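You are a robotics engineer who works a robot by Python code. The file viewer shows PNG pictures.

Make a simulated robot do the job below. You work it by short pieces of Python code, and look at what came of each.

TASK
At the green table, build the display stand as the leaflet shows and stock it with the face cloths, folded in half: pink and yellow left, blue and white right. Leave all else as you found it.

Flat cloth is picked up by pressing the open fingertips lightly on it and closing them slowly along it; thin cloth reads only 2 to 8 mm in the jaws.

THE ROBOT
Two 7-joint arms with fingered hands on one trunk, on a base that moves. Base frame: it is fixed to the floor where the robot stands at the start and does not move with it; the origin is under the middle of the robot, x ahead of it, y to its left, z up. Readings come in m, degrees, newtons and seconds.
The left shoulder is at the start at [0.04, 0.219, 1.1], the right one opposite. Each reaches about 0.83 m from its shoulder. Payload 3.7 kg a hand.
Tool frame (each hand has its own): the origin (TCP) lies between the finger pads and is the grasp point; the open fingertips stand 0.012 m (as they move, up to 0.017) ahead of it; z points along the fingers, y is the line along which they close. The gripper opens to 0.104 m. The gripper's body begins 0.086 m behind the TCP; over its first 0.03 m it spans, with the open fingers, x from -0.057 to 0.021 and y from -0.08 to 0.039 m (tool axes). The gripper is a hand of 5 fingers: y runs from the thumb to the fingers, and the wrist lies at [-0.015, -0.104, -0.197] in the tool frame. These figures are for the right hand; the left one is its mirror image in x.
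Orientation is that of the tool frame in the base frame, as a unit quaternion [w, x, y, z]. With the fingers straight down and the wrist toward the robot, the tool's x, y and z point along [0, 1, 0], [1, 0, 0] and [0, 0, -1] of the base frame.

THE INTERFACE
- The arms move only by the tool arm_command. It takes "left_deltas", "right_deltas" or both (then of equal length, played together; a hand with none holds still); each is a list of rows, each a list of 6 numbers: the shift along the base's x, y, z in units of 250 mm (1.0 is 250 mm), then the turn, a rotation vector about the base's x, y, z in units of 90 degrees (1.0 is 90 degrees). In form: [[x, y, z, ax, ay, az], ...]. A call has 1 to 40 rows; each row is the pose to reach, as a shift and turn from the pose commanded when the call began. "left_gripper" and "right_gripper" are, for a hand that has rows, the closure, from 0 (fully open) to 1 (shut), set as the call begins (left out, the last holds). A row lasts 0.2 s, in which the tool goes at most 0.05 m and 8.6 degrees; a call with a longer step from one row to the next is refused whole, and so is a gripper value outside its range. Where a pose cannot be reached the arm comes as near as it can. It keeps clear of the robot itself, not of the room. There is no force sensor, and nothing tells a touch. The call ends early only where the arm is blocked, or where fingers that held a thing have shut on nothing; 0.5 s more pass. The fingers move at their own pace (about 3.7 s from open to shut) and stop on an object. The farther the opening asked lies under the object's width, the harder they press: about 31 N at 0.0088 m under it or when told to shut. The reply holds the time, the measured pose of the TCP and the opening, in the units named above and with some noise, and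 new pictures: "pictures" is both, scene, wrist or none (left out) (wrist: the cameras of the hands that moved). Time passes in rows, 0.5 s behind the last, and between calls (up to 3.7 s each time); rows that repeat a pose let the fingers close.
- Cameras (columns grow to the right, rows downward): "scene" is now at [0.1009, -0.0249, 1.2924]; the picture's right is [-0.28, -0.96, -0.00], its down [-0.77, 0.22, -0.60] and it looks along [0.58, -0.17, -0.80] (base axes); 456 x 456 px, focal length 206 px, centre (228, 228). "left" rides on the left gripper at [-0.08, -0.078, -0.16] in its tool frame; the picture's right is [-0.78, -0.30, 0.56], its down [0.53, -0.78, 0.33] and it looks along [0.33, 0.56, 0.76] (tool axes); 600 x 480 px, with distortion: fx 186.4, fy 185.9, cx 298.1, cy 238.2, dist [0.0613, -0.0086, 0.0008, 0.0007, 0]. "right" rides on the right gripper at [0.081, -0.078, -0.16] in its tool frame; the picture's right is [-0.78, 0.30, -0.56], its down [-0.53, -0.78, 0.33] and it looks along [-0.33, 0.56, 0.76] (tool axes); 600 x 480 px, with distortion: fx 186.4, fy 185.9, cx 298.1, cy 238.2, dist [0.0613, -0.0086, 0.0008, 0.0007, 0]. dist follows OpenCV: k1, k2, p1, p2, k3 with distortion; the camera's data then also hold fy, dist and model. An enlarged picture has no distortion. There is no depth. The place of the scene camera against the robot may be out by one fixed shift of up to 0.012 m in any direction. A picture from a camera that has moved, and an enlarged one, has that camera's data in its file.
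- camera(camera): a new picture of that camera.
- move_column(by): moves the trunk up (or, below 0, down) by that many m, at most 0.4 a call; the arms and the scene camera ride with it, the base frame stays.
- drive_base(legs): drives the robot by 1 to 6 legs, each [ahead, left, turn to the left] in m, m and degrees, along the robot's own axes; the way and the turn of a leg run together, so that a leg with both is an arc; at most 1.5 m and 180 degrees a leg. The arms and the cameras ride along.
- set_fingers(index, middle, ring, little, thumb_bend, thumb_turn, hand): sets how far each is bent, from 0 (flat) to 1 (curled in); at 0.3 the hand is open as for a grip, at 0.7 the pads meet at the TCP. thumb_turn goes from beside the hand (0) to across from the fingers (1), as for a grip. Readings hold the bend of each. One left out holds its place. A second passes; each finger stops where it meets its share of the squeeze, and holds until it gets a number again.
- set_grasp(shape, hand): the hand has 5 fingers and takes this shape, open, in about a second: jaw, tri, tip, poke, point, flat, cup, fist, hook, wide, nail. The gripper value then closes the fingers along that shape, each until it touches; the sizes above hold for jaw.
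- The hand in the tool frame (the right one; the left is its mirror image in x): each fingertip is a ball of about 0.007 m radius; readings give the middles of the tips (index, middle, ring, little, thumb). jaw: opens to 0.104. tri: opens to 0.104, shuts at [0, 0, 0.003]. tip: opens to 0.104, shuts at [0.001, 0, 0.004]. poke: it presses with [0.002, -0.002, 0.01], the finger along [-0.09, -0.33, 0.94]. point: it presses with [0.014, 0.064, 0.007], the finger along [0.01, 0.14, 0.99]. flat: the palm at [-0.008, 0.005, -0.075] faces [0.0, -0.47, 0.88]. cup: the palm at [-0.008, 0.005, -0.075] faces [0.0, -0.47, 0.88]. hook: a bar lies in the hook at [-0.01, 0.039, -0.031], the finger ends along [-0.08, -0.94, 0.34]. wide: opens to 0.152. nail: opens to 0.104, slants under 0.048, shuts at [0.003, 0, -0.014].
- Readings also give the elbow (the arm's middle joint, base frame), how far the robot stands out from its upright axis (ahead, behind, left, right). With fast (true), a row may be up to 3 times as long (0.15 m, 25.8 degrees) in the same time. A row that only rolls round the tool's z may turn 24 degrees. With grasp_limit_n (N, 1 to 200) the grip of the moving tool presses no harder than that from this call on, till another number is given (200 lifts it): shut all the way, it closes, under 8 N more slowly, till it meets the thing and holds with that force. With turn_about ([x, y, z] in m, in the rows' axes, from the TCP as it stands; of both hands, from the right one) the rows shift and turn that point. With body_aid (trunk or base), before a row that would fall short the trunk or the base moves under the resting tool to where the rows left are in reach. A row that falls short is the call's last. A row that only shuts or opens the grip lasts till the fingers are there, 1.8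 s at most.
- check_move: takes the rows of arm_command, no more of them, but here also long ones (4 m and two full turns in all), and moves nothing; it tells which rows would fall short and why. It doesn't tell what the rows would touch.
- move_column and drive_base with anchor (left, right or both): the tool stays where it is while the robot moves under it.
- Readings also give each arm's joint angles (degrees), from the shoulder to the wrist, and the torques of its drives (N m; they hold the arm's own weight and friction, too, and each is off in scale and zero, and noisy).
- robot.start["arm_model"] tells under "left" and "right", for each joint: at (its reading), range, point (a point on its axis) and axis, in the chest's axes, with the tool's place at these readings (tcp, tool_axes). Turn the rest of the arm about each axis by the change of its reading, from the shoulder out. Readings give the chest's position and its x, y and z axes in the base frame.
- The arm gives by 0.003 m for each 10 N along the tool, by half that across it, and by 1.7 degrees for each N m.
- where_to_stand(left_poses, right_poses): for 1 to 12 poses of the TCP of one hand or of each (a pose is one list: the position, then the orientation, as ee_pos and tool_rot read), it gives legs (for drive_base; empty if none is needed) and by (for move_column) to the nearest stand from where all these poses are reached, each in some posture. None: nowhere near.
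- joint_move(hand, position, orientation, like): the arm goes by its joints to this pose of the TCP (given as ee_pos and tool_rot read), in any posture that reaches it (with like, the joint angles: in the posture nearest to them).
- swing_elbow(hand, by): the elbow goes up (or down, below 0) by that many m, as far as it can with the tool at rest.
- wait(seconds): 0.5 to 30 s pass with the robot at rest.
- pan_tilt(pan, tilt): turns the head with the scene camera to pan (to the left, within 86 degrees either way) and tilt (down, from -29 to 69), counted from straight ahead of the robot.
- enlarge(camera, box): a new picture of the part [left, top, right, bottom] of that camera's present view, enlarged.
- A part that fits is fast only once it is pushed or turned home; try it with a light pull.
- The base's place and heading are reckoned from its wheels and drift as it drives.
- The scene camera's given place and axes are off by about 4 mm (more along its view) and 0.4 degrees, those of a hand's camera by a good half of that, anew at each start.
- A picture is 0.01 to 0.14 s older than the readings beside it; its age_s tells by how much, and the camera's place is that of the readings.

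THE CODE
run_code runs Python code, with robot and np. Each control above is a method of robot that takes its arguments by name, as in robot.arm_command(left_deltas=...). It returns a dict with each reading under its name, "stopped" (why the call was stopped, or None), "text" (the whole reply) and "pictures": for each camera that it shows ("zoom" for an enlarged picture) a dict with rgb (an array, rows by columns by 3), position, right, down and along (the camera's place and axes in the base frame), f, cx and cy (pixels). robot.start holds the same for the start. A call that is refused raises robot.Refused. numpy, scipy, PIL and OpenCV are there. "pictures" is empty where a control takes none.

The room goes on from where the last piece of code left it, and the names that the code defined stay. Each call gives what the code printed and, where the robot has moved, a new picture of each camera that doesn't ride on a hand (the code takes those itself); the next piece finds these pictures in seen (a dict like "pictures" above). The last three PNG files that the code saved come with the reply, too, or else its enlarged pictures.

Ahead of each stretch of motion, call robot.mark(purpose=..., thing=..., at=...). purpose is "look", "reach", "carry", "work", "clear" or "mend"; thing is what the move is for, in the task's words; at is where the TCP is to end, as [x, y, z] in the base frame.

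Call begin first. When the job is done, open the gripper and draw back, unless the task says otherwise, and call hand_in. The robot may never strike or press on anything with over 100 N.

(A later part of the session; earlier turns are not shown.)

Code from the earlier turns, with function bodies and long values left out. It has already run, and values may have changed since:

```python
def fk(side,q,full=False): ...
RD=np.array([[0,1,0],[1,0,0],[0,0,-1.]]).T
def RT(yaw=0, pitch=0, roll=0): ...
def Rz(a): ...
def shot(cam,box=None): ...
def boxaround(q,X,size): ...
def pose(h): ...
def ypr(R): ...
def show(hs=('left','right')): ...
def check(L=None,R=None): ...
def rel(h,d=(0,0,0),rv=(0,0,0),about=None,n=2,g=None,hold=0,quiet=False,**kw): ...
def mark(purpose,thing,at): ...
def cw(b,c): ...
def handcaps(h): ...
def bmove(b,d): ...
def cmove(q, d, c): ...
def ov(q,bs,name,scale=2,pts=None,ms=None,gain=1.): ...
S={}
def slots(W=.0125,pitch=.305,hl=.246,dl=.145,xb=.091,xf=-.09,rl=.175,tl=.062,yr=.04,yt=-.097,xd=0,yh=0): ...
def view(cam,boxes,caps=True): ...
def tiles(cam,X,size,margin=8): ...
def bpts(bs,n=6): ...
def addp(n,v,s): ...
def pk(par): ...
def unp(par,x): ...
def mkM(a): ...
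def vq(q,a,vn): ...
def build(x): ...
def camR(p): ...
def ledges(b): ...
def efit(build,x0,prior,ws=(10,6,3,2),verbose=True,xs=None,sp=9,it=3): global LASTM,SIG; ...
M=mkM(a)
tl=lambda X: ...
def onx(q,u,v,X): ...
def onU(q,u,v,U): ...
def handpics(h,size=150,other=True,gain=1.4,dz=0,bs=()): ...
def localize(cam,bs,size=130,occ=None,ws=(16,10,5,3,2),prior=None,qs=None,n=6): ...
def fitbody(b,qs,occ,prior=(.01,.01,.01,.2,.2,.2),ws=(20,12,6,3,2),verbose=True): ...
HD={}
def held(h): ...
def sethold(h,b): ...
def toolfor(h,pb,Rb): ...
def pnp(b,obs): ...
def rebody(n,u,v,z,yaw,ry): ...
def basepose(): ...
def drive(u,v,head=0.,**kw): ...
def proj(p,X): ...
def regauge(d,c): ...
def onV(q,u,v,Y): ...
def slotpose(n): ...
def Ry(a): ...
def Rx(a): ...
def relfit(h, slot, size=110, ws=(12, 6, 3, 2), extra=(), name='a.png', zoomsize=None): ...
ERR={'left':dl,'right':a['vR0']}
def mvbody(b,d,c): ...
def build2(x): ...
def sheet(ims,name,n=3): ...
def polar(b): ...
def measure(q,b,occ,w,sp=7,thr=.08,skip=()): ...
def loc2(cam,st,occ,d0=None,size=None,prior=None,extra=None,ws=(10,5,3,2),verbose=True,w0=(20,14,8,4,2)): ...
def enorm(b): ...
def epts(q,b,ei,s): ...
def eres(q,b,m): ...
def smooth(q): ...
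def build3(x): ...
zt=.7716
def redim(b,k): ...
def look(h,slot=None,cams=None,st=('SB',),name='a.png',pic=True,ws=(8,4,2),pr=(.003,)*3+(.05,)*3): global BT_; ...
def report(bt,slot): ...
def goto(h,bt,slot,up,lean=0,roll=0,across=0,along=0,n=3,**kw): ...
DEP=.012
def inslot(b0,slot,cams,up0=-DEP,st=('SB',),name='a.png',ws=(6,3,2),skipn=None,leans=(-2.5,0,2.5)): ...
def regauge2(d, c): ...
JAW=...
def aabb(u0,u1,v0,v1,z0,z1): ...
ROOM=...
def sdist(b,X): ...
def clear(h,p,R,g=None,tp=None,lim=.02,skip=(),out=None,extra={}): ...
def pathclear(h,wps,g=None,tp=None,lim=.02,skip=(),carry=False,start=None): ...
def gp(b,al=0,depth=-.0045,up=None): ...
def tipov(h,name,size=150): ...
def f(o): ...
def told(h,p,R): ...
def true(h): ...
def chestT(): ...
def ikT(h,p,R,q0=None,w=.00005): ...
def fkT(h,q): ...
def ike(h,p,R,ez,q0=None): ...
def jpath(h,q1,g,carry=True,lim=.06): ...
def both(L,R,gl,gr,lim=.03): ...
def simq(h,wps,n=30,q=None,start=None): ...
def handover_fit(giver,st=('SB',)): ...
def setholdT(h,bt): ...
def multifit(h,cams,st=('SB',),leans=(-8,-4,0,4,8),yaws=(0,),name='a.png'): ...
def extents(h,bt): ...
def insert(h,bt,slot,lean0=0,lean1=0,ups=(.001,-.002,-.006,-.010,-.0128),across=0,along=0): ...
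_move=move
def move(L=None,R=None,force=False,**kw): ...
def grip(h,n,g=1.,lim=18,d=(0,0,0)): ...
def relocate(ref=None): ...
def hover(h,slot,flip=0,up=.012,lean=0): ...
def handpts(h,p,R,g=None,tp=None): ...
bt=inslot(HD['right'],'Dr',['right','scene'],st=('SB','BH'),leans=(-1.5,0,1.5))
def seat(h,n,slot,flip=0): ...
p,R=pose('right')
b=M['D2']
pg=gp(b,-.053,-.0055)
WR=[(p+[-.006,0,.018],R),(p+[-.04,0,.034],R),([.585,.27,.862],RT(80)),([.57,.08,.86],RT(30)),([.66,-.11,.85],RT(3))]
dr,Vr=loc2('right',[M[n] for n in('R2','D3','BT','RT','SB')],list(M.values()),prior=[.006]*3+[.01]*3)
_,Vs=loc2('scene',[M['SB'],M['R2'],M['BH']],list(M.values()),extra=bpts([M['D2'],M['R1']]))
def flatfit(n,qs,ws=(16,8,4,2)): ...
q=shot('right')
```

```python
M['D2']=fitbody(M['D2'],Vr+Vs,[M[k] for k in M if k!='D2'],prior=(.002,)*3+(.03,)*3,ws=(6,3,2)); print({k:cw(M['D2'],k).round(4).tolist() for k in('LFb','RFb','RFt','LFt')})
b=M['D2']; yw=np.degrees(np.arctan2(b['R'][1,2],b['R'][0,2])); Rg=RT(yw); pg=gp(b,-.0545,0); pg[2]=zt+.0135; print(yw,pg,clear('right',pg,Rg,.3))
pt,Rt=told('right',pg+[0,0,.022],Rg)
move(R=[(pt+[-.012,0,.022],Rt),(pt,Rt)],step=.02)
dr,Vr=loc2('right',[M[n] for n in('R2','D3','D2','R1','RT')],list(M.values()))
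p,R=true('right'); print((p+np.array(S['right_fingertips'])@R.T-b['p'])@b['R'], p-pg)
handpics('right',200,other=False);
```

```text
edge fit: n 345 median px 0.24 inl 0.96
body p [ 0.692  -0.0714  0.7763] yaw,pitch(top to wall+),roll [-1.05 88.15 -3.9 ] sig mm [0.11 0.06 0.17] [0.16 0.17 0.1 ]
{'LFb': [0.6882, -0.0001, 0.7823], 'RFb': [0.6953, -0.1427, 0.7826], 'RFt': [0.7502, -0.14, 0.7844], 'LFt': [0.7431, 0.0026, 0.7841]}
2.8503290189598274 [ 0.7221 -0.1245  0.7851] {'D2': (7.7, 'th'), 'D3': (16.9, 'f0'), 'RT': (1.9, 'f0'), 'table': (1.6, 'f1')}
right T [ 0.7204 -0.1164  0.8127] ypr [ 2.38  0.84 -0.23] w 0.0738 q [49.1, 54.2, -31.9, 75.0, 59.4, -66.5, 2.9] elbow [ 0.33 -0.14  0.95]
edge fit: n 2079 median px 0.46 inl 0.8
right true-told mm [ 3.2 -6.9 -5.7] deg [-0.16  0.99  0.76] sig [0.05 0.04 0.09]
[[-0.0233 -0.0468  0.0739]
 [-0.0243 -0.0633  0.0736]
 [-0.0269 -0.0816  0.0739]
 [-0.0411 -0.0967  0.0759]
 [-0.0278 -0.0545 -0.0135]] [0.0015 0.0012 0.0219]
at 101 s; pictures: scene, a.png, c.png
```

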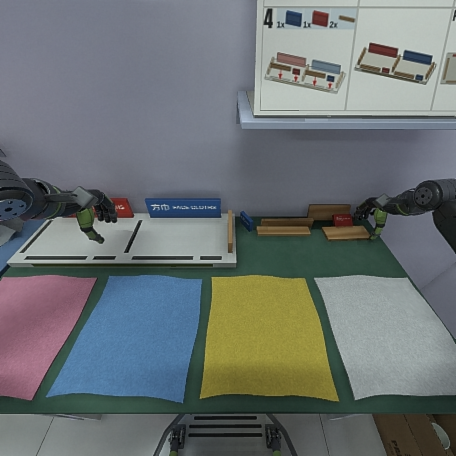

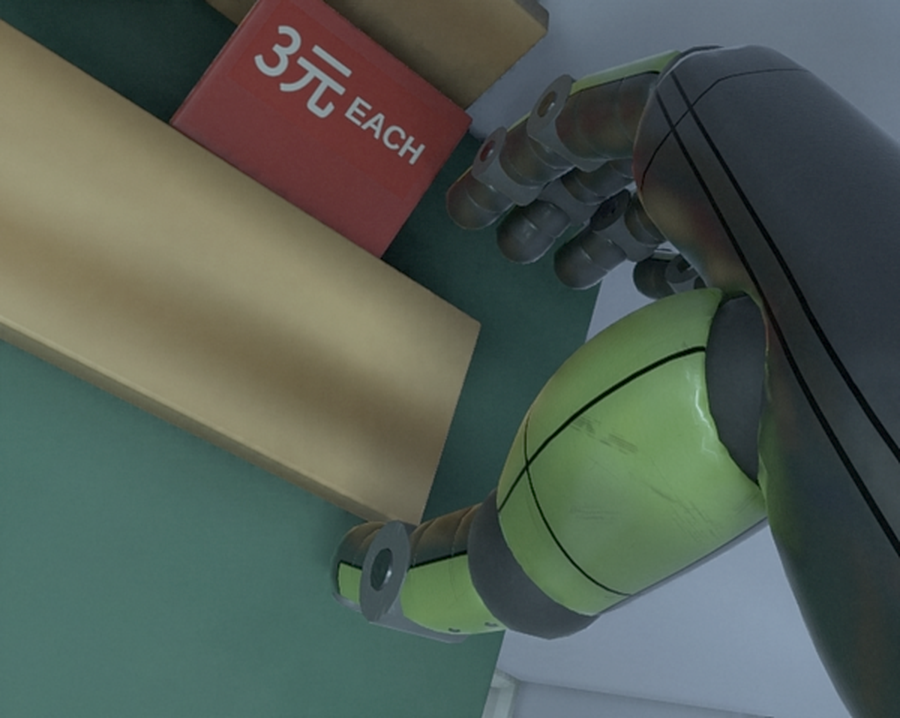

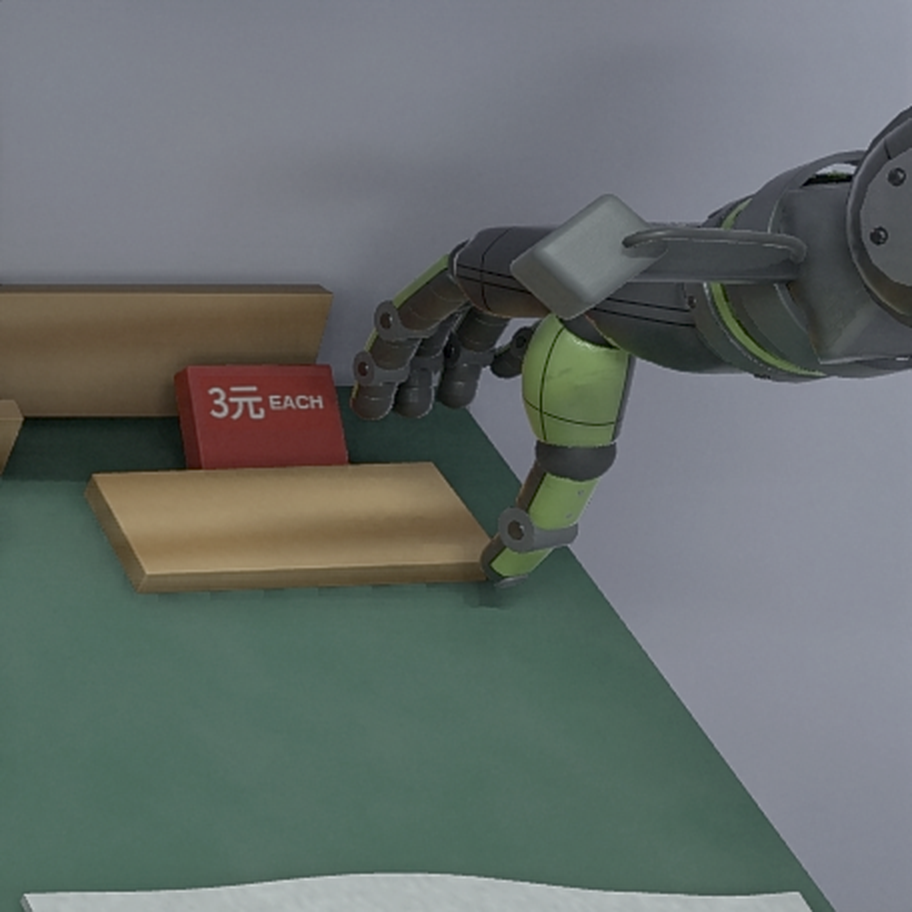

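```python
import inspect
print(M.keys()); print(M['D2']); print(HD); print(ERR); print(pg,Rg); print(pose('right')); print(JAW)
```

```text
save (p, name, scale=1)
zoom (box, name, cam='scene', scale=2)
least_squares (fun, x0, jac='2-point', bounds=(-inf, inf), method='trf', ftol=1e-08, xtol=1e-08, gtol=1e-08, x_scale=None, loss='linear', f_scale=1.0, diff_step=None, tr_solver=None, tr_options=None, jac_sparsity=None, max_nfev=None, verbose=0, args=(), kwargs=None, callback=None, workers=None)
camR (p)
ray (p, u, v)
proj (p, X)
onz (p, u, v, z)
tri (obs)
T2W (u, v, z=0)
W2T (X)
ortho (p, z, u0, u1, v0, v1, ppm=900, grid=0.05, name=None)
corner (b, c)
corr (p, d)
unpack (x)
overlay (q, boxes, name, scale=2, pts=None)
C (k)
TT (*obs)
onu (p, u, v, U)
TW (*obs)
ony (p, u, v, Y)
q2R (q)
R2q (R)
intool (p, u, v, Rt, pt, X)
fk (side, q, full=False)
ik (side, p, R, q0=None, w=5e-05)
RT (yaw=0, pitch=0, roll=0)
reach (side, stand, p, R, zc=1.1)
map_coordinates (input, coordinates, output=None, order=3, mode='constant', cval=0.0, prefilter=True)
gaussian_filter (input, sigma, order=0, output=None, mode='reflect', cval=0.0, truncate=4.0, *, radius=None, axes=None)
Rz (a)
w2t (X)
t2w (X)
toT (p, cam, cal=True)
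shot (cam, box=None)
boxaround (q, X, size)
upd (r)
pose (h)
ypr (R)
show (hs=('left', 'right'))
plan (p0, R0, wps, step, astep)
ease (n)
mkrows (L=None, R=None, step=0.035, astep=6.0, nmin=1, hold=0)
move (L=None, R=None, force=False, **kw)
check (L=None, R=None)
mv (h, wps, g=None, **kw)
rel (h, d=(0, 0, 0), rv=(0, 0, 0), about=None, n=2, g=None, hold=0, quiet=False, **kw)
mark (purpose, thing, at)
tips (h)
body (u, v, z, yaw, L, T, H, rx=0, ry=0)
lc (dim, c)
cw (b, c)
ledges (b)
hidden (o, X, bs, eps=0.0006)
caphid (o, X, caps)
handcaps (h)
smooth (q)
measure (q, b, occ, w, sp=7, thr=0.08, skip=())
eres (q, b, m)
bmove (b, d)
cmove (q, d, c)
efit (build, x0, prior, ws=(10, 6, 3, 2), verbose=True, xs=None, sp=9, it=3)
ov (q, bs, name, scale=2, pts=None, ms=None, gain=1.0)
slots (W=0.0125, pitch=0.305, hl=0.246, dl=0.145, xb=0.091, xf=-0.09, rl=0.175, tl=0.062, yr=0.04, yt=-0.097, xd=0, yh=0)
view (cam, boxes, caps=True)
tiles (cam, X, size, margin=8)
bpts (bs, n=6)
addp (n, v, s)
pk (par)
unp (par, x)
mkM (a)
vq (q, a, vn)
build (x)
_camR (p)
_ledges (b)
tl (X)
onx (q, u, v, X)
onU (q, u, v, U)
handpics (h, size=150, other=True, gain=1.4, dz=0, bs=())
localize (cam, bs, size=130, occ=None, ws=(16, 10, 5, 3, 2), prior=None, qs=None, n=6)
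fitbody (b, qs, occ, prior=(0.01, 0.01, 0.01, 0.2, 0.2, 0.2), ws=(20, 12, 6, 3, 2), verbose=True)
held (h)
sethold (h, b)
toolfor (h, pb, Rb)
pnp (b, obs)
rebody (n, u, v, z, yaw, ry)
basepose ()
drive (u, v, head=0.0, **kw)
_proj (p, X)
regauge (d, c)
onV (q, u, v, Y)
slotpose (n)
Ry (a)
Rx (a)
relfit (h, slot, size=110, ws=(12, 6, 3, 2), extra=(), name='a.png', zoomsize=None)
report (bt, slot)
mvbody (b, d, c)
loc2 (cam, st, occ, d0=None, size=None, prior=None, extra=None, ws=(10, 5, 3, 2), verbose=True, w0=(20, 14, 8, 4, 2))
build2 (x)
sheet (ims, name, n=3)
polar (b)
enorm (b)
epts (q, b, ei, s)
build3 (x)
redim (b, k)
look (h, slot=None, cams=None, st=('SB',), name='a.png', pic=True, ws=(8, 4, 2), pr=(0.003, 0.003, 0.003, 0.05, 0.05, 0.05))
goto (h, bt, slot, up, lean=0, roll=0, across=0, along=0, n=3, **kw)
inslot (b0, slot, cams, up0=-0.012, st=('SB',), name='a.png', ws=(6, 3, 2), skipn=None, leans=(-2.5, 0, 2.5))
line (d, s)
find_peaks (x, height=None, threshold=None, distance=None, prominence=None, width=None, wlen=None, rel_height=0.5, plateau_size=None)
regauge2 (d, c)
handpts (h, p, R, g=None, tp=None)
aabb (u0, u1, v0, v1, z0, z1)
sdist (b, X)
clear (h, p, R, g=None, tp=None, lim=0.02, skip=(), out=None, extra={})
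pathclear (h, wps, g=None, tp=None, lim=0.02, skip=(), carry=False, start=None)
gp (b, al=0, depth=-0.0045, up=None)
tipov (h, name, size=150)
f (o)
told (h, p, R)
true (h)
chestT ()
ikT (h, p, R, q0=None, w=5e-05)
fkT (h, q)
ike (h, p, R, ez, q0=None)
jpath (h, q1, g, carry=True, lim=0.06)
both (L, R, gl, gr, lim=0.03)
simq (h, wps, n=30, q=None, start=None)
handover_fit (giver, st=('SB',))
setholdT (h, bt)
multifit (h, cams, st=('SB',), leans=(-8, -4, 0, 4, 8), yaws=(0,), name='a.png')
extents (h, bt)
insert (h, bt, slot, lean0=0, lean1=0, ups=(0.001, -0.002, -0.006, -0.01, -0.0128), across=0, along=0)
_move (L=None, R=None, gl=None, gr=None, step=0.035, astep=6.0, nmin=1, hold=0, quiet=False, **kw)
relocate (ref=None)
hover (h, slot, flip=0, up=0.012, lean=0)
_handpts (h, p, R, g=None, tp=None)
seat (h, n, slot, flip=0)
flatfit (n, qs, ws=(16, 8, 4, 2))
dict_keys(['D2', 'D3', 'R1', 'R2', 'RT', 'BT', 'SB', 'RH', 'BH', 'D1'])
{'p': array([ 0.692 , -0.0714,  0.7763]), 'R': array([[ 0.0322, -0.0497,  0.9982],
       [-0.0006,  0.9988,  0.0497],
       [-0.9995, -0.0022,  0.0321]]), 'dim': array([0.0124, 0.1428, 0.055 ]), 'E': array([[[-0.0062,  0.0714,  0.055 ],
        [-0.0062, -0.0714,  0.055 ]],

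       [[ 0.0062,  0.0714,  0.055 ],
        [ 0.0062, -0.0714,  0.055 ]],

       [[-0.0062,  0.0714,  0.055 ],
        [ 0.0062,  0.0714,  0.055 ]],

       [[-0.0062, -0.0714,  0.055 ],
        [ 0.0062, -0.0714,  0.055 ]],

       [[-0.0062,  0.0714,  0.    ],
        [-0.0062, -0.0714,  0.    ]],

       [[ 0.0062,  0.0714,  0.    ],
        [ 0.0062, -0.0714,  0.    ]],

       [[-0.0062,  0.0714,  0.    ],
        [ 0.0062,  0.0714,  0.    ]],

       [[-0.0062, -0.0714,  0.    ],
        [ 0.0062, -0.0714,  0.    ]],

       [[-0.0062,  0.0714,  0.055 ],
        [-0.0062,  0.0714,  0.    ]],

       [[-0.0062, -0.0714,  0.055 ],
        [-0.0062, -0.0714,  0.    ]],

       [[ 0.0062,  0.0714,  0.055 ],
        [ 0.0062,  0.0714,  0.    ]],

       [[ 0.0062, -0.0714,  0.055 ],
        [ 0.0062, -0.0714,  0.    ]]]), 'col': 'wood'}
{}
{'left': array([ 0.001 ,  0.0074, -0.0028, -0.0016,  0.0008,  0.0006]), 'right': array([ 0.0032, -0.0069, -0.0057, -0.0029,  0.0173,  0.0133]), 'scene': array([-0.0003, -0.0035, -0.0013, -0.0026, -0.0015,  0.    ])}
[ 0.7221 -0.1245  0.7851] [[-0.0497  0.9988  0.    ]
 [ 0.9988  0.0497  0.    ]
 [ 0.      0.     -1.    ]]
(array([ 0.7204, -0.1164,  0.8127]), array([[-0.0414,  0.999 ,  0.0148],
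       [ 0.9991,  0.0415, -0.0034],
       [-0.004 ,  0.0147, -0.9999]]))
{0: array([[ 0.0065,  0.058 ,  0.003 ],
       [-0.0105,  0.0596,  0.0045],
       [-0.0274,  0.059 ,  0.    ],
       [-0.043 ,  0.057 , -0.019 ],
       [ 0.    , -0.0586,  0.003 ]]), 1: array([[ 0.006,  0.007,  0.004],
       [-0.011,  0.007,  0.004],
       [-0.027,  0.008,  0.   ],
       [-0.042,  0.01 , -0.012],
       [ 0.   , -0.008,  0.003]])}
at 101 s; pictures: none, as the robot has not moved
```

```python
q=shot('scene'); ov(q,list(M.values()),'a.png',2)
q=shot('right'); q=cmove(q,ERR['right'],q['tool'][0]); ov(q,list(M.values()),'b.png',2)
show(); print({k:(v['p'].round(3),v['dim'].round(3)) for k,v in ROOM.items()})
```

```text
left T [0.5981 0.6111 0.9204] ypr [-2.55  4.77 -0.06] w 0.0467 q [59.5, 67.7, -43.7, 123.7, 59.8, -81.7, 45.6] elbow [0.29 0.83 1.  ]
right T [ 0.7204 -0.1164  0.8127] ypr [ 2.38  0.84 -0.23] w 0.0738 q [49.1, 54.2, -31.9, 75.0, 59.4, -66.5, 2.9] elbow [ 0.33 -0.14  0.95]
{'table': (array([0.544, 0.908, 0.74 ]), array([0.534, 2.183, 0.032])), 'wall': (array([0.859, 0.5  , 0.   ]), array([0.083, 3.   , 2.   ])), 'shelf': (array([0.704, 0.065, 1.145]), array([0.232, 0.471, 0.025])), 'plate1': (array([0.816, 0.065, 1.087]), array([0.008, 0.471, 0.063])), 'leaflet': (array([0.715, 0.065, 1.16 ]), array([0.21, 0.43, 0.34])), 'shelf2': (array([0.702, 1.482, 1.056]), array([0.235, 1.037, 0.104])), 'plate2': (array([0.815, 1.482, 0.998]), array([0.01 , 1.037, 0.062]))}
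at 101 s; pictures: a.png, b.png
```

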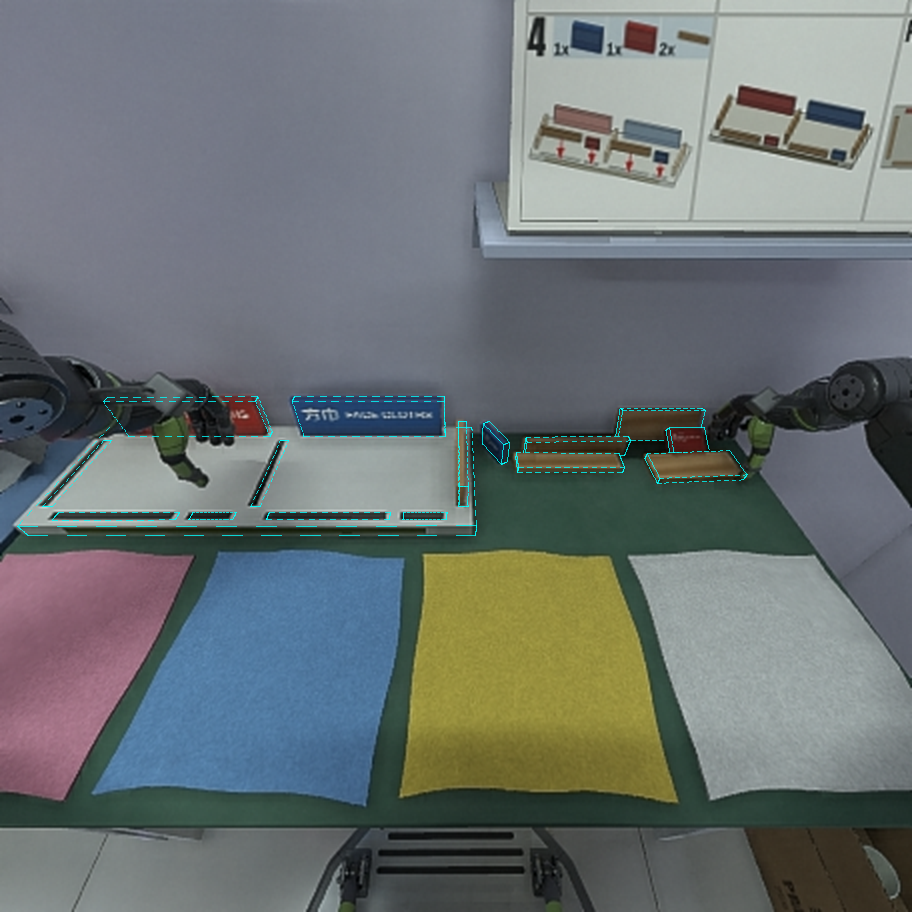

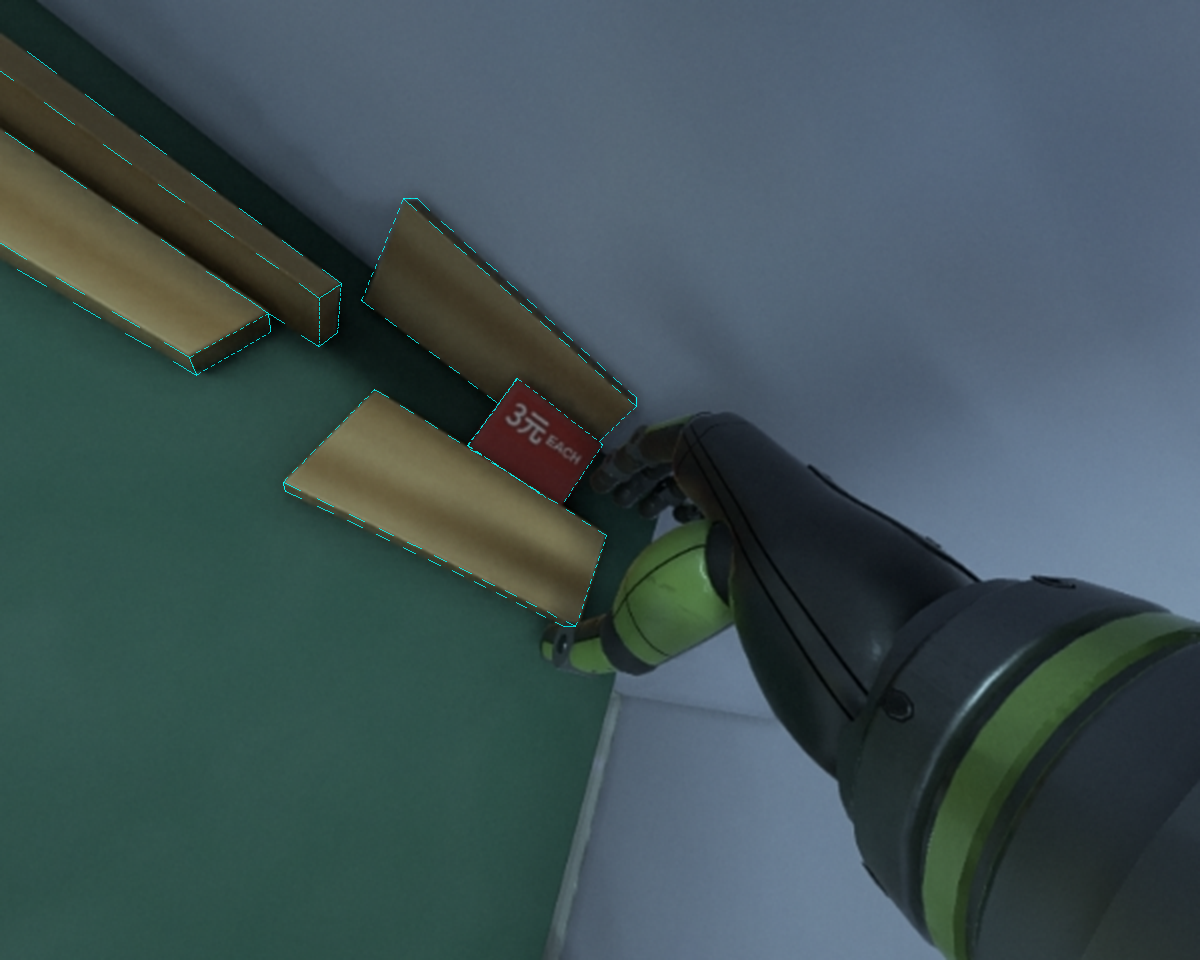

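```python
print(np.array(S['right_fingertips']).round(4), S['right_bend'])
print(clear('right',pg,Rg,tp=S['right_fingertips']))
print((pg+np.array(S['right_fingertips'])@Rg.T).round(4))
print({k:cw(M['D2'],k).round(4) for k in ('LFb','RFb','RFt','RBt','RBb')})
print({k:cw(M['RT'],k).round(4) for k in ('LFb','RFb','RFt','RBt','RBb')})
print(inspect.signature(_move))
```

```text
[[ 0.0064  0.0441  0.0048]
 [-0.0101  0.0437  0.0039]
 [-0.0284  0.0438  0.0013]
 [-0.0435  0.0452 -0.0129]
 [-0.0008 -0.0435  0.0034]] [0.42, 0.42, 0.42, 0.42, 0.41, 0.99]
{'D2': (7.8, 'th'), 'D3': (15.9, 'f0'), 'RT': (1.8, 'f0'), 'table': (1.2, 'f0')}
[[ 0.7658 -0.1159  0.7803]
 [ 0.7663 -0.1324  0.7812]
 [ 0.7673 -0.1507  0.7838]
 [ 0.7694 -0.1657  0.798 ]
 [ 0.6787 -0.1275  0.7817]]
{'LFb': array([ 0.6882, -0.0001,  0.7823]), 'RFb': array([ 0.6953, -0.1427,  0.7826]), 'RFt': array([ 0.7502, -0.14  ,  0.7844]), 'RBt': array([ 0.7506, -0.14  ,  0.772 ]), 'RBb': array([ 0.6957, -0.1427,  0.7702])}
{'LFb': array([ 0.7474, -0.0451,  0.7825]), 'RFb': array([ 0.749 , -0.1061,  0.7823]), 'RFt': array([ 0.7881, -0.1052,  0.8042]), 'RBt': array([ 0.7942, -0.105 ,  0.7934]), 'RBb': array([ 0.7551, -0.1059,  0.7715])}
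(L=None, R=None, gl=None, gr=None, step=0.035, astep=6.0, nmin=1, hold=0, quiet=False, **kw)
at 101 s; pictures: none, as the robot has not moved
```

```python
pg2=pg+[0,-.0007,0]
mark('reach','divider',pg2)
move(R=[told('right',pg2,Rg)],nmin=3)
d,qs=loc2('right',[M['D2'],M['D3'],M['RT'],M['R1'],M['R2']],list(M.values()))
print(true('right')[0].round(4),pg2)
q=shot('right'); z=shot('right',boxaround(q,[pose('right')[0]],130)); ov(cmove(z,ERR['right'],z['tool'][0]),list(M.values()),'a.png',1.5,gain=1.5)
q=shot('scene'); z=shot('scene',boxaround(q,[pose('right')[0]],76)); ov(cmove(z,ERR['scene'],np.array(z['position'])),list(M.values()),'b.png',2,gain=1.5)
```

```text
right T [ 0.719 -0.118  0.794] ypr [ 2.38  1.   -0.21] w 0.0739 q [46.9, 53.9, -31.9, 74.2, 59.2, -63.9, 2.4] elbow [ 0.32 -0.14  0.94]
edge fit: n 1822 median px 0.49 inl 0.82
right true-told mm [ 3.4 -6.5 -6.2] deg [-0.22  0.85  0.73] sig [0.04 0.03 0.09]
[ 0.7224 -0.1245  0.7878] [ 0.7221 -0.1252  0.7851]
at 101 s; pictures: scene, a.png, b.png
```

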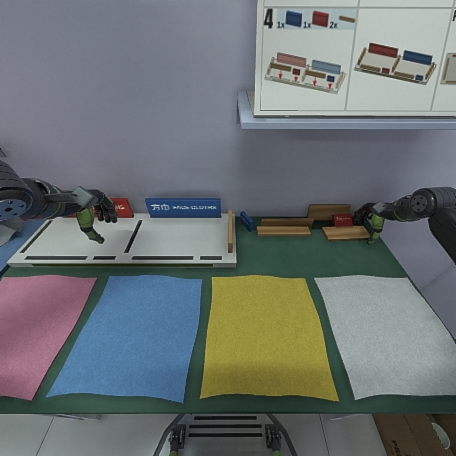

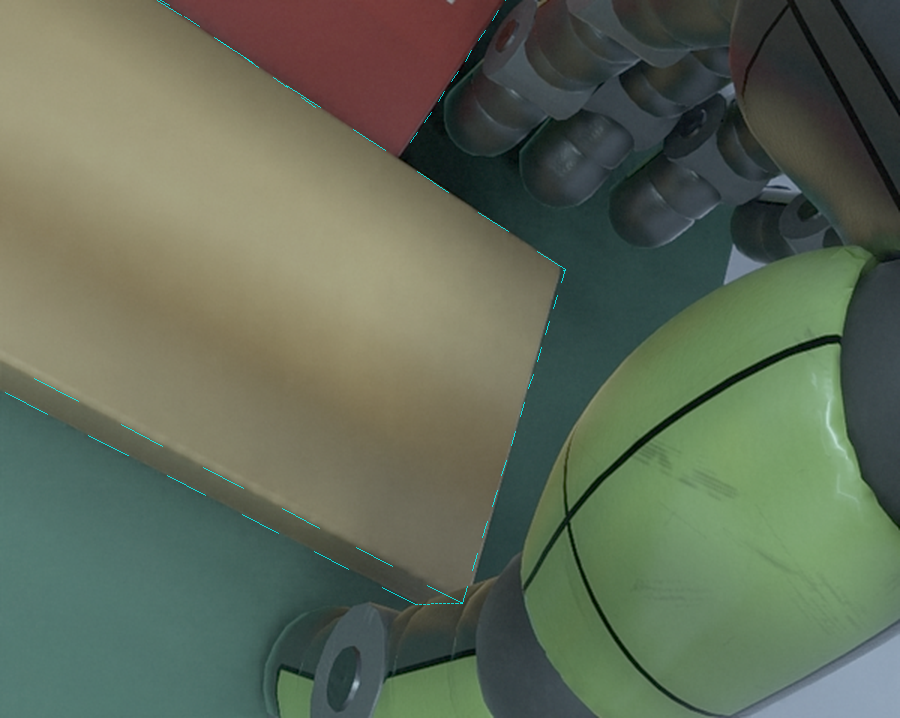

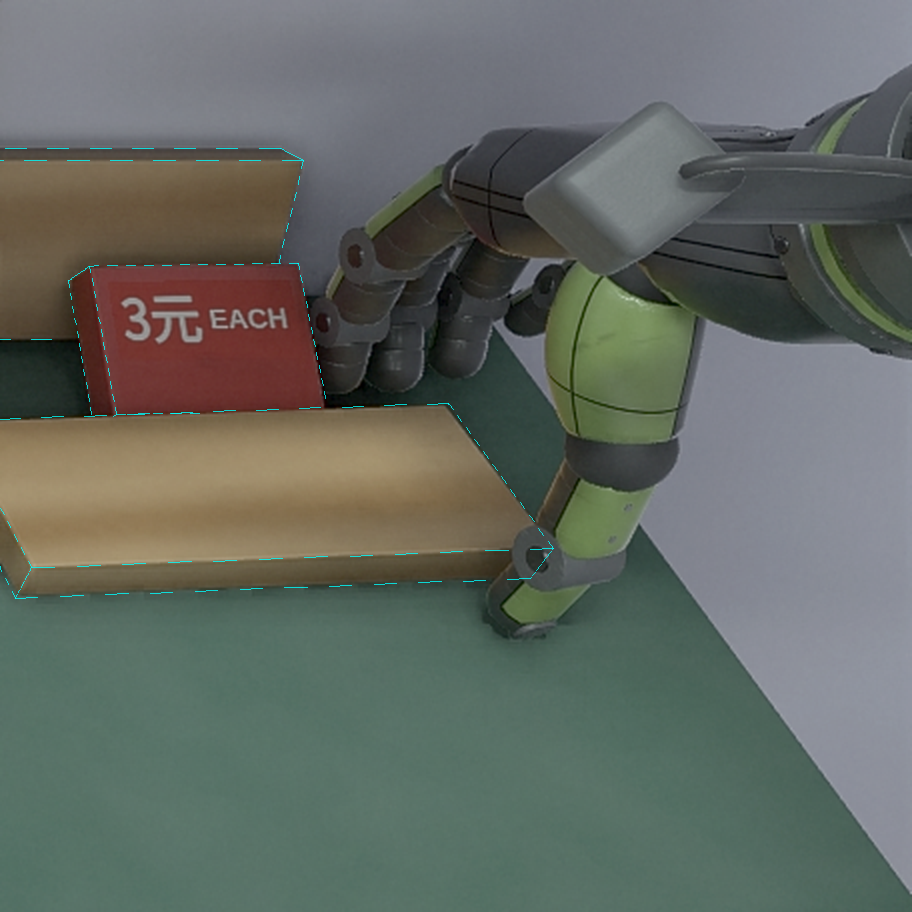

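```python
grip('right','D2',g=.59,lim=20,d=(0,0,.0028))
show(['right']); print(np.array(S['right_fingertips']).round(4))
q=shot('right'); z=shot('right',boxaround(q,[pose('right')[0]],130)); bt=mvbody(held('right'),ERR['right'],pose('right')[0]); ov(cmove(z,ERR['right'],z['tool'][0]),list(M.values())+[bt],'a.png',1.5,gain=1.5)
q=shot('scene'); z=shot('scene',boxaround(q,[pose('right')[0]+[0,.03,0]],76)); ov(cmove(z,ERR['scene'],np.array(z['position'])),list(M.values())+[bt],'b.png',2,gain=1.5)
```

```text
t 102.1 width 0.0534 [0.52, 0.51, 0.53, 0.54, 0.46, 1.0]
right T [ 0.7185 -0.118   0.7944] ypr [ 2.38  0.75 -0.16] w 0.0534 q [47.0, 54.0, -31.9, 74.3, 59.2, -64.3, 2.4] elbow [ 0.32 -0.14  0.94]
[[ 0.006   0.0308  0.0037]
 [-0.011   0.0309  0.0041]
 [-0.0282  0.0309 -0.0003]
 [-0.0419  0.0311 -0.0118]
 [-0.0003 -0.0366  0.0027]]
at 102 s; pictures: scene, a.png, b.png
```

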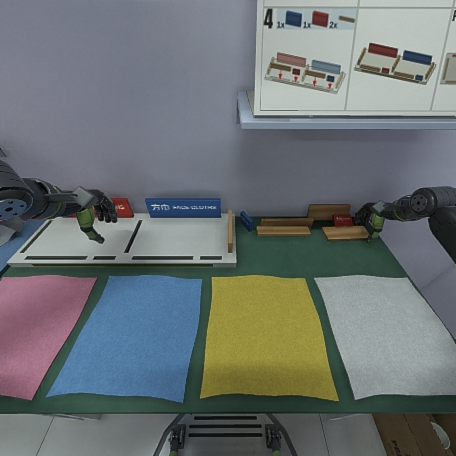

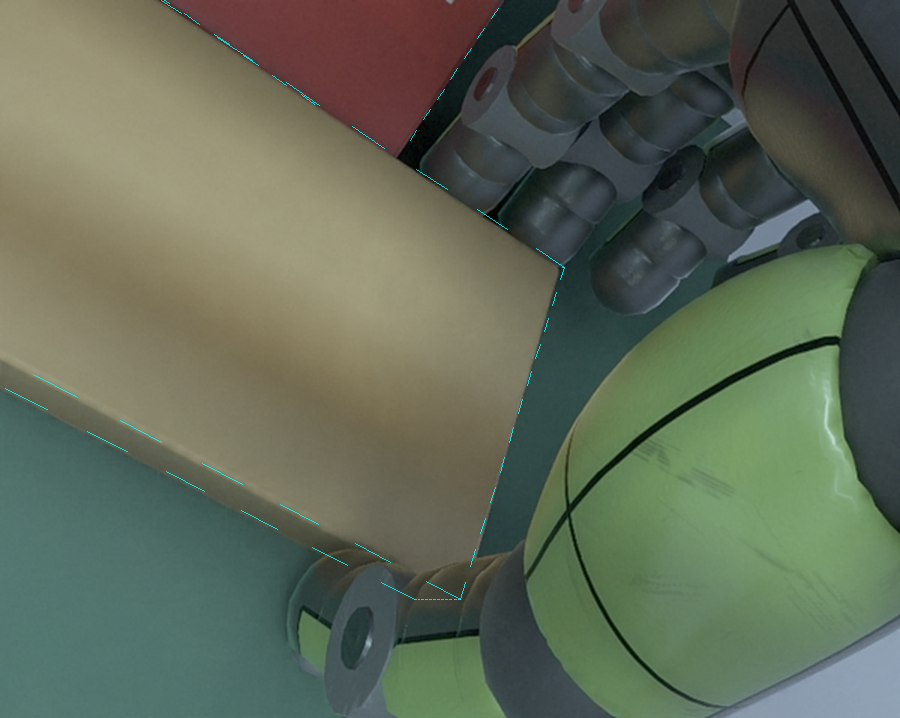

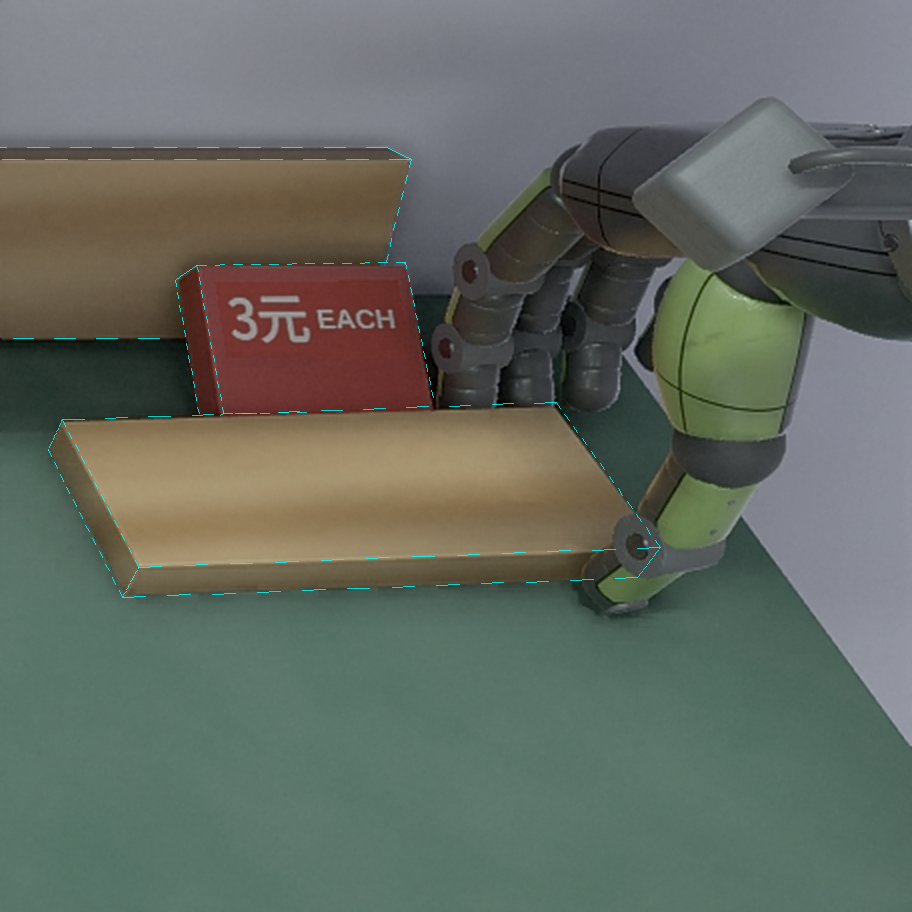

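```python
p,R=pose('right')
mark('carry','divider',p+[-.04,0,.04])
move(R=[(p+[-.006,0,.003],R),(p+[-.018,0,.014],R),(p+[-.04,0,.04],R)],step=.012,nmin=5)
print(np.array(S['right_fingertips']).round(4))
bt=mvbody(held('right'),ERR['right'],pose('right')[0])
q=shot('right'); z=shot('right',boxaround(q,[bt['p']+[.04,0,0]],250)); ov(cmove(z,ERR['right'],z['tool'][0]),list(M.values())+[bt],'a.png',1.5,gain=1.5)
q=shot('scene'); z=shot('scene',boxaround(q,[pose('right')[0]+[0.02,.05,0]],100)); ov(cmove(z,ERR['scene'],np.array(z['position'])),list(M.values())+[bt],'b.png',2,gain=1.5)
```

```text
right T [ 0.6783 -0.1178  0.8334] ypr [1.96 0.89 0.03] w 0.0469 q [43.8, 62.7, -29.9, 86.7, 63.3, -67.6, 8.9] elbow [ 0.29 -0.17  0.96]
[[ 0.006   0.0287  0.0036]
 [-0.011   0.0297  0.0038]
 [-0.0271  0.0231  0.0002]
 [-0.0431  0.0252 -0.0117]
 [-0.0002 -0.0344  0.0036]]
at 104 s; pictures: scene, a.png, b.png
```

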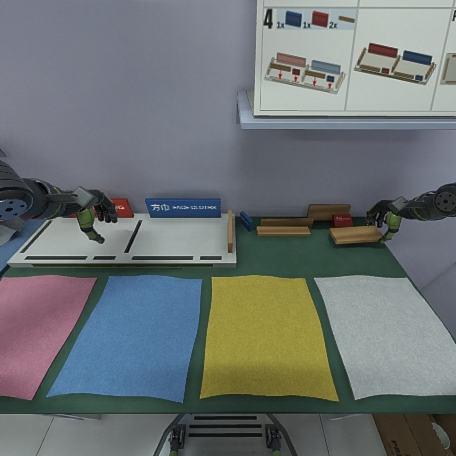

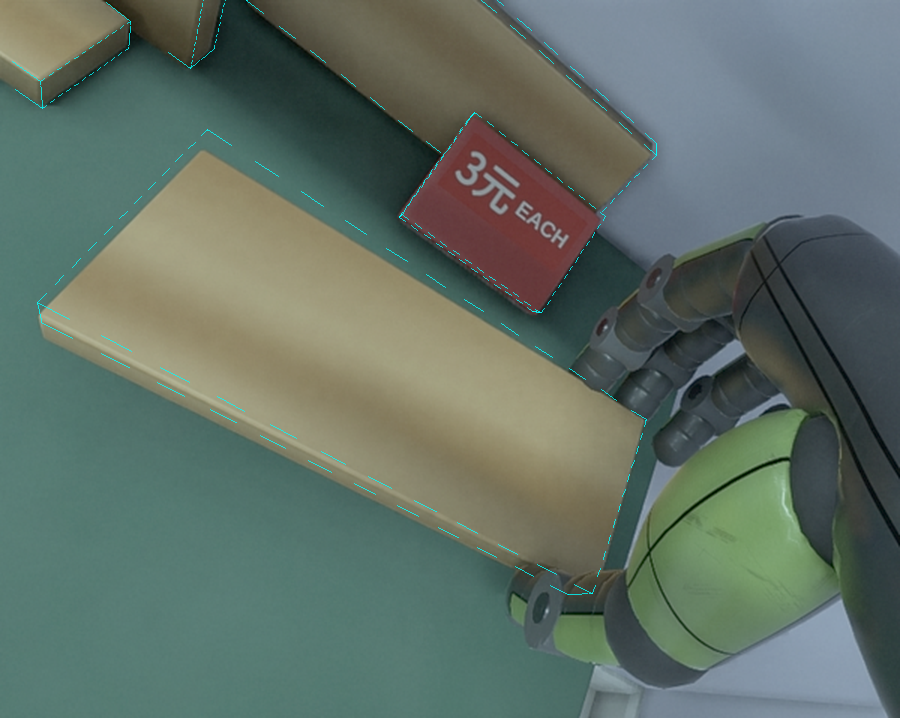

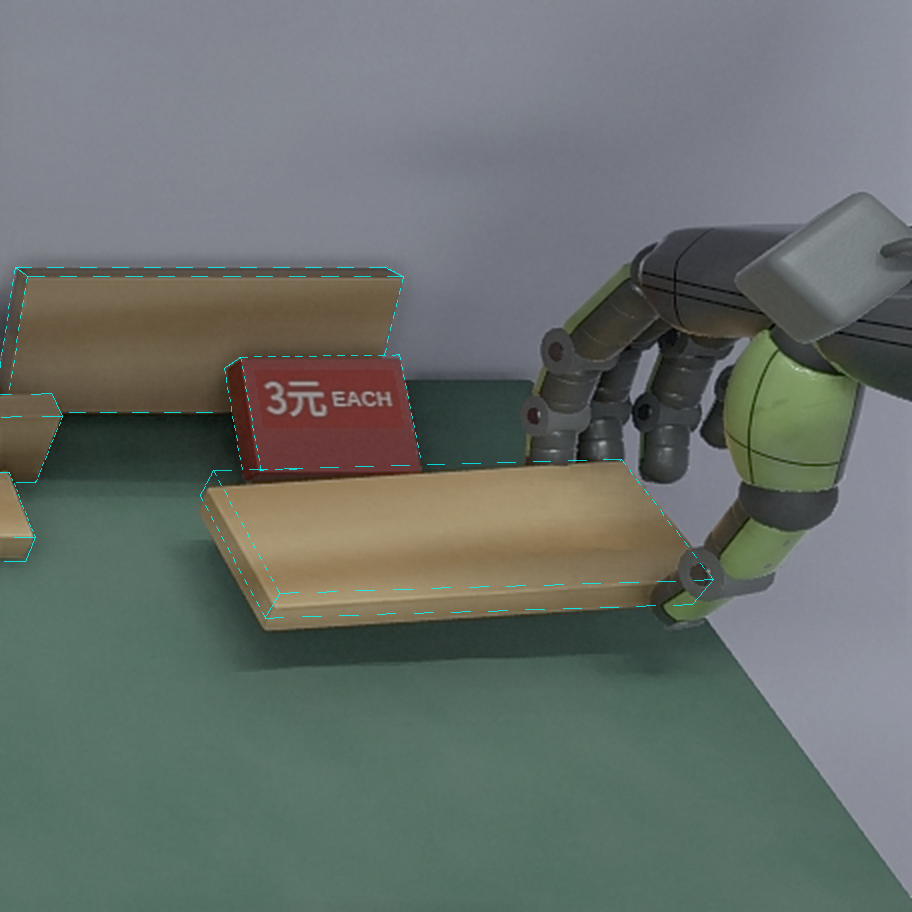

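```python
def handlook(h,cams,st,name='a.png',leans=(0,),yaws=(0,)):
    return multifit(h,cams,st=st,leans=leans,yaws=yaws,name=name)
bt=multifit('right',['right','scene'],st=('D3','RT','R1','R2'),leans=(0,),yaws=(0,))
def hplan(c,al,yaw,up=.036,along=0.,depth=-.0045,giver='right'):
    b=dict(HD[giver]); Rb=Rz(yaw)@Ry(90-al); b['R']=Rb; b['p']=np.array(c)-Rb[:,2]*b['dim'][2]/2
    pr,Rr=told(giver,*toolfor(giver,b['p'],Rb)); tk='left' if giver=='right' else 'right'
    pl=gp(b,along,depth,up); Rl=Rb@RD
    return b,(pr,Rr),told(tk,pl,Rl)
b,PR,PL=hplan((.52,.37,.87),45,10)
print(PR[0].round(3),ypr(PR[1]),PL[0].round(3),ypr(PL[1]))
p,R=pose('right')
WR=[(p+[-.08,.10,.035],RT(5,15)),PR]; 
pre=(PL[0]-PL[1][:,2]*.055,PL[1]); WL=[pre]
simq('right',WR); simq('left',WL+[PL])
pathclear('right',WR,tp=S['right_fingertips'],carry=True,lim=.04); pathclear('left',WL+[PL],g=.55,lim=.04)
both(WL,WR,.55,None)
print(check(WL,WR))
```

```text
score 465 598 in hand [ 54.1 -28.   13.9] [-66.43  86.82 -66.33]
[0.52  0.322 0.883] [ 9.5282 44.5015  2.7285] [0.522 0.363 0.882] [ 10.0533 -44.941    0.1201]
right end q [ 22.  18. -64. 141. -38. -84.  51.] elbow [0.29 0.03 0.78] min elbow z 0.78
left end q [  70.   17.  -56.   94.   79. -119.   81.] elbow [0.46 0.62 0.97] min elbow z 0.97
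clearance mm {'part-table': (32.6, '', 0.0)}
clearance mm {'shelf': (24.8, 'cam', 0.84)}
{'hands': (36.0, 'th/f0', 1.0), 'left-part': (29.3, 'f1', 1.0)}
right hand would fall short: row 8, 9, 10, 11, 12, 13, 14, 15 (row 8: joint 4 at its end (1 is at the shoulder); short by 0.012 m and 1.0 degrees; another posture of the arm reaches the last pose; with body_aid the robot looks for a place from which the rows are in reach)
left fingertips at the last pose, as now bent (base frame): [[0.654, 0.201, 0.897], [0.656, 0.218, 0.896], [0.661, 0.234, 0.899], [0.672, 0.248, 0.906], [0.612, 0.211, 0.941]]
right fingertips at the last pose, as now bent (base frame): [[0.609, 0.177, 0.901], [0.608, 0.16, 0.901], [0.599, 0.145, 0.898], [0.591, 0.13, 0.908], [0.562, 0.176, 0.856]]
None
at 104 s; pictures: scene, a.png
```

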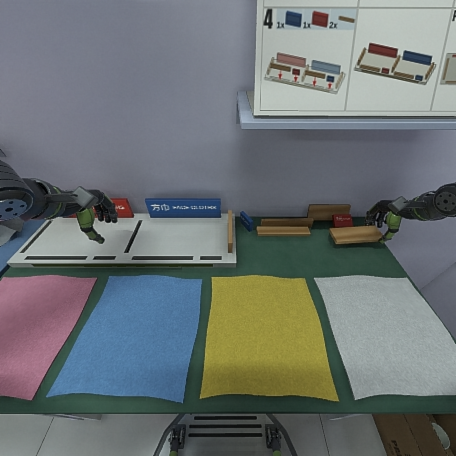

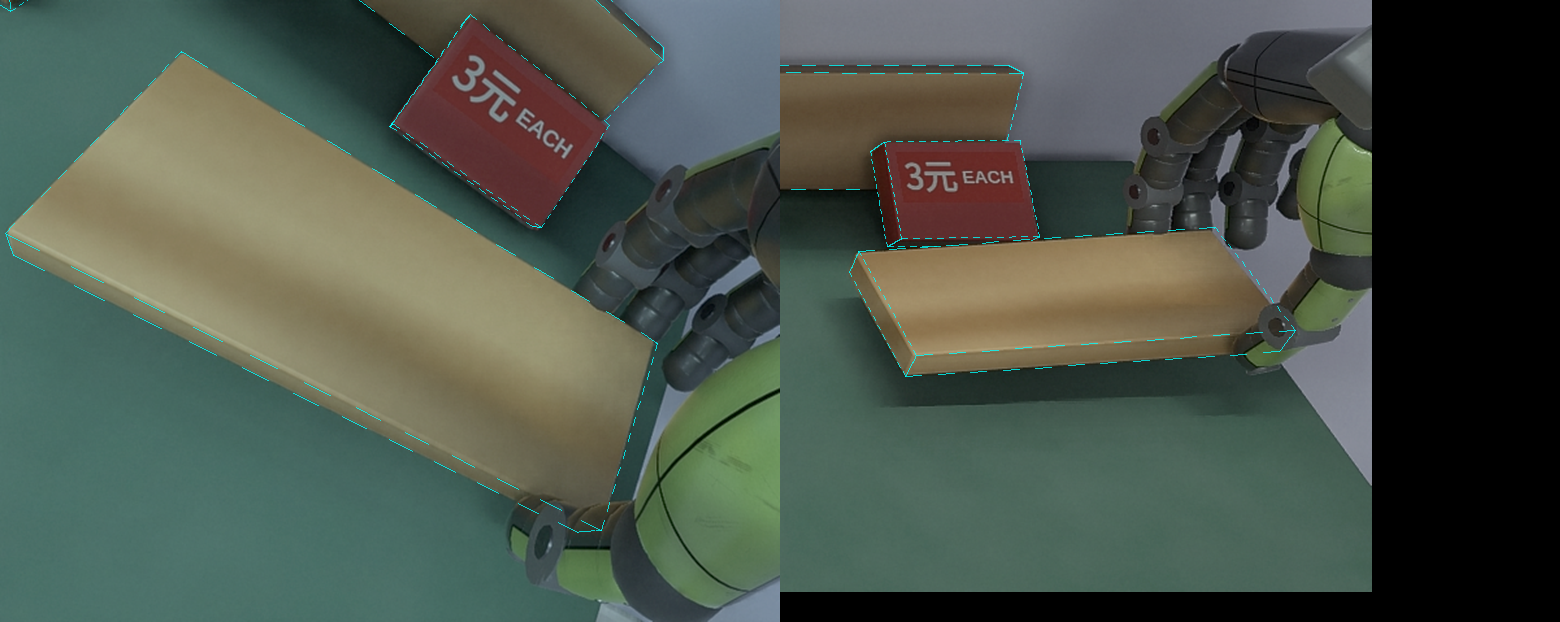

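```python
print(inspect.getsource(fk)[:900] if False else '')
rngs={h:np.array([j['range'] for j in robot.start['arm_model'][h]['joints']]) if 'joints' in robot.start['arm_model'][h] else None for h in('left','right')}
print(robot.start['arm_model']['left'].keys() if isinstance(robot.start['arm_model']['left'],dict) else '', rngs)
for c,al,yw in [((.58,.42,.90),45,10),((.60,.42,.92),45,10),((.60,.42,.92),45,20),((.58,.42,.90),50,20),((.60,.44,.90),55,20),((.62,.42,.90),50,15)]:
    b,PR,PL=hplan(c,al,yw); print(c,al,yw)
    WR=[(p+[-.04,.15,.06],RT(8,12)),PR]; pre=(PL[0]-PL[1][:,2]*.055,PL[1])
    simq('right',WR); simq('left',[pre,PL])
```

```text
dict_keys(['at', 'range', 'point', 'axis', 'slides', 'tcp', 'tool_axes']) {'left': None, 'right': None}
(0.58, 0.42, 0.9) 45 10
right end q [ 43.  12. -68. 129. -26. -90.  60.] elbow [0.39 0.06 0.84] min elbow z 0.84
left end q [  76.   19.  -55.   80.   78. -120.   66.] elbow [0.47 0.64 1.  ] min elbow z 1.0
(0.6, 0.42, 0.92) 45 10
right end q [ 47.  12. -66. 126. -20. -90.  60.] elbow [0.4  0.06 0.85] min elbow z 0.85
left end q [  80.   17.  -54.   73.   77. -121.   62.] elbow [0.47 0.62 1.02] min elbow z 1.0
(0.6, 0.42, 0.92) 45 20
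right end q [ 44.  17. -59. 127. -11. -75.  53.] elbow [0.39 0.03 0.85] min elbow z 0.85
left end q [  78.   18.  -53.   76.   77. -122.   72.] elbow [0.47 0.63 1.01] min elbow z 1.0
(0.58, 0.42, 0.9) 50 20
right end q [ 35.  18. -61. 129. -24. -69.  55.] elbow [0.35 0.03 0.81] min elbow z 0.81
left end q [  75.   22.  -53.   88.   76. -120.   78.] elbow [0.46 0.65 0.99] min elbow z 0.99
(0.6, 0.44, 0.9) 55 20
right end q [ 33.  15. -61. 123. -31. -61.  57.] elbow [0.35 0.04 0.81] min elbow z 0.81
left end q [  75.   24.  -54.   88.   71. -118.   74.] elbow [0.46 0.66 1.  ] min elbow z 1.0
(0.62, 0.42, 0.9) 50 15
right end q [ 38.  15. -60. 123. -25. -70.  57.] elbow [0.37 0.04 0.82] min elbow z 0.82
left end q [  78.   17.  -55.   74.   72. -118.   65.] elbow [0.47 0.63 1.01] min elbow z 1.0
at 104 s; pictures: none, as the robot has not moved
```

```python
print(robot.start['arm_model']['left']['range'],robot.start['arm_model']['right']['range'])
for c,al,yw in [((.60,.45,.95),43,10),((.58,.44,.95),43,12)]:
    b,PR,PL=hplan(c,al,yw); print(c,al,yw)
    WR=[(p+[-.06,.17,.07],RT(6,8)),PR]; pre=(PL[0]-PL[1][:,2]*.055,PL[1]); WL=[pre]
    simq('right',WR); simq('left',[pre,PL])
    pathclear('right',WR,tp=S['right_fingertips'],carry=True,lim=.05); pathclear('left',WL+[PL],g=.55,lim=.05)
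    both(WL,WR,.55,None)
    check(WL,WR)
```

```text
[[-66.0, 170.0], [-23.0, 147.0], [-147.0, 147.0], [2.0, 144.0], [-164.0, 164.0], [-115.0, 115.0], [-172.0, 172.0]] [[-66.0, 170.0], [-23.0, 147.0], [-147.0, 147.0], [2.0, 144.0], [-164.0, 164.0], [-115.0, 115.0], [-172.0, 172.0]]
(0.6, 0.45, 0.95) 43 10
right end q [ 61.   8. -71. 123. -11. -98.  66.] elbow [0.45 0.08 0.91] min elbow z 0.91
left end q [  83.   19.  -53.   71.   80. -125.   59.] elbow [0.47 0.64 1.03] min elbow z 1.0
clearance mm {'table': (44.5, 'th', 0.0), 'shelf': (29.9, 'wristbig', 0.16), 'part-RT': (48.8, '', 0.0), 'part-table': (32.6, '', 0.0), 'part-R1': (47.1, '', 0.04)}
clearance mm {'wall': (30.6, 'wristbig', 0.84)}
{'hands': (36.0, 'th/f0', 1.0), 'left-part': (29.3, 'f1', 1.0)}
every row is in reach
left fingertips at the last pose, as now bent (base frame): [[0.753, 0.257, 0.975], [0.756, 0.274, 0.974], [0.76, 0.289, 0.977], [0.772, 0.303, 0.984], [0.713, 0.267, 1.02]]
right fingertips at the last pose, as now bent (base frame): [[0.708, 0.233, 0.98], [0.708, 0.215, 0.98], [0.699, 0.2, 0.978], [0.691, 0.185, 0.988], [0.66, 0.231, 0.937]]
(0.58, 0.44, 0.95) 43 12
right end q [ 60.  10. -71. 128. -10. -98.  65.] elbow [0.44 0.07 0.91] min elbow z 0.91
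left end q [  81.   20.  -52.   77.   82. -126.   67.] elbow [0.47 0.64 1.03] min elbow z 1.0
clearance mm {'table': (44.5, 'th', 0.0), 'shelf': (28.7, 'wristbig', 0.18), 'part-RT': (48.8, '', 0.0), 'part-table': (32.6, '', 0.0), 'part-R1': (46.9, '', 0.04)}
clearance mm {'shelf': (46.5, 'cam', 1.0)}
{'hands': (36.0, 'th/f0', 1.0), 'left-part': (29.3, 'f1', 1.0)}
every row is in reach
left fingertips at the last pose, as now bent (base frame): [[0.732, 0.255, 0.975], [0.733, 0.272, 0.974], [0.737, 0.287, 0.977], [0.748, 0.302, 0.984], [0.691, 0.263, 1.02]]
right fingertips at the last pose, as now bent (base frame): [[0.688, 0.229, 0.98], [0.688, 0.212, 0.98], [0.679, 0.196, 0.978], [0.672, 0.181, 0.988], [0.64, 0.226, 0.937]]
at 104 s; pictures: scene
```

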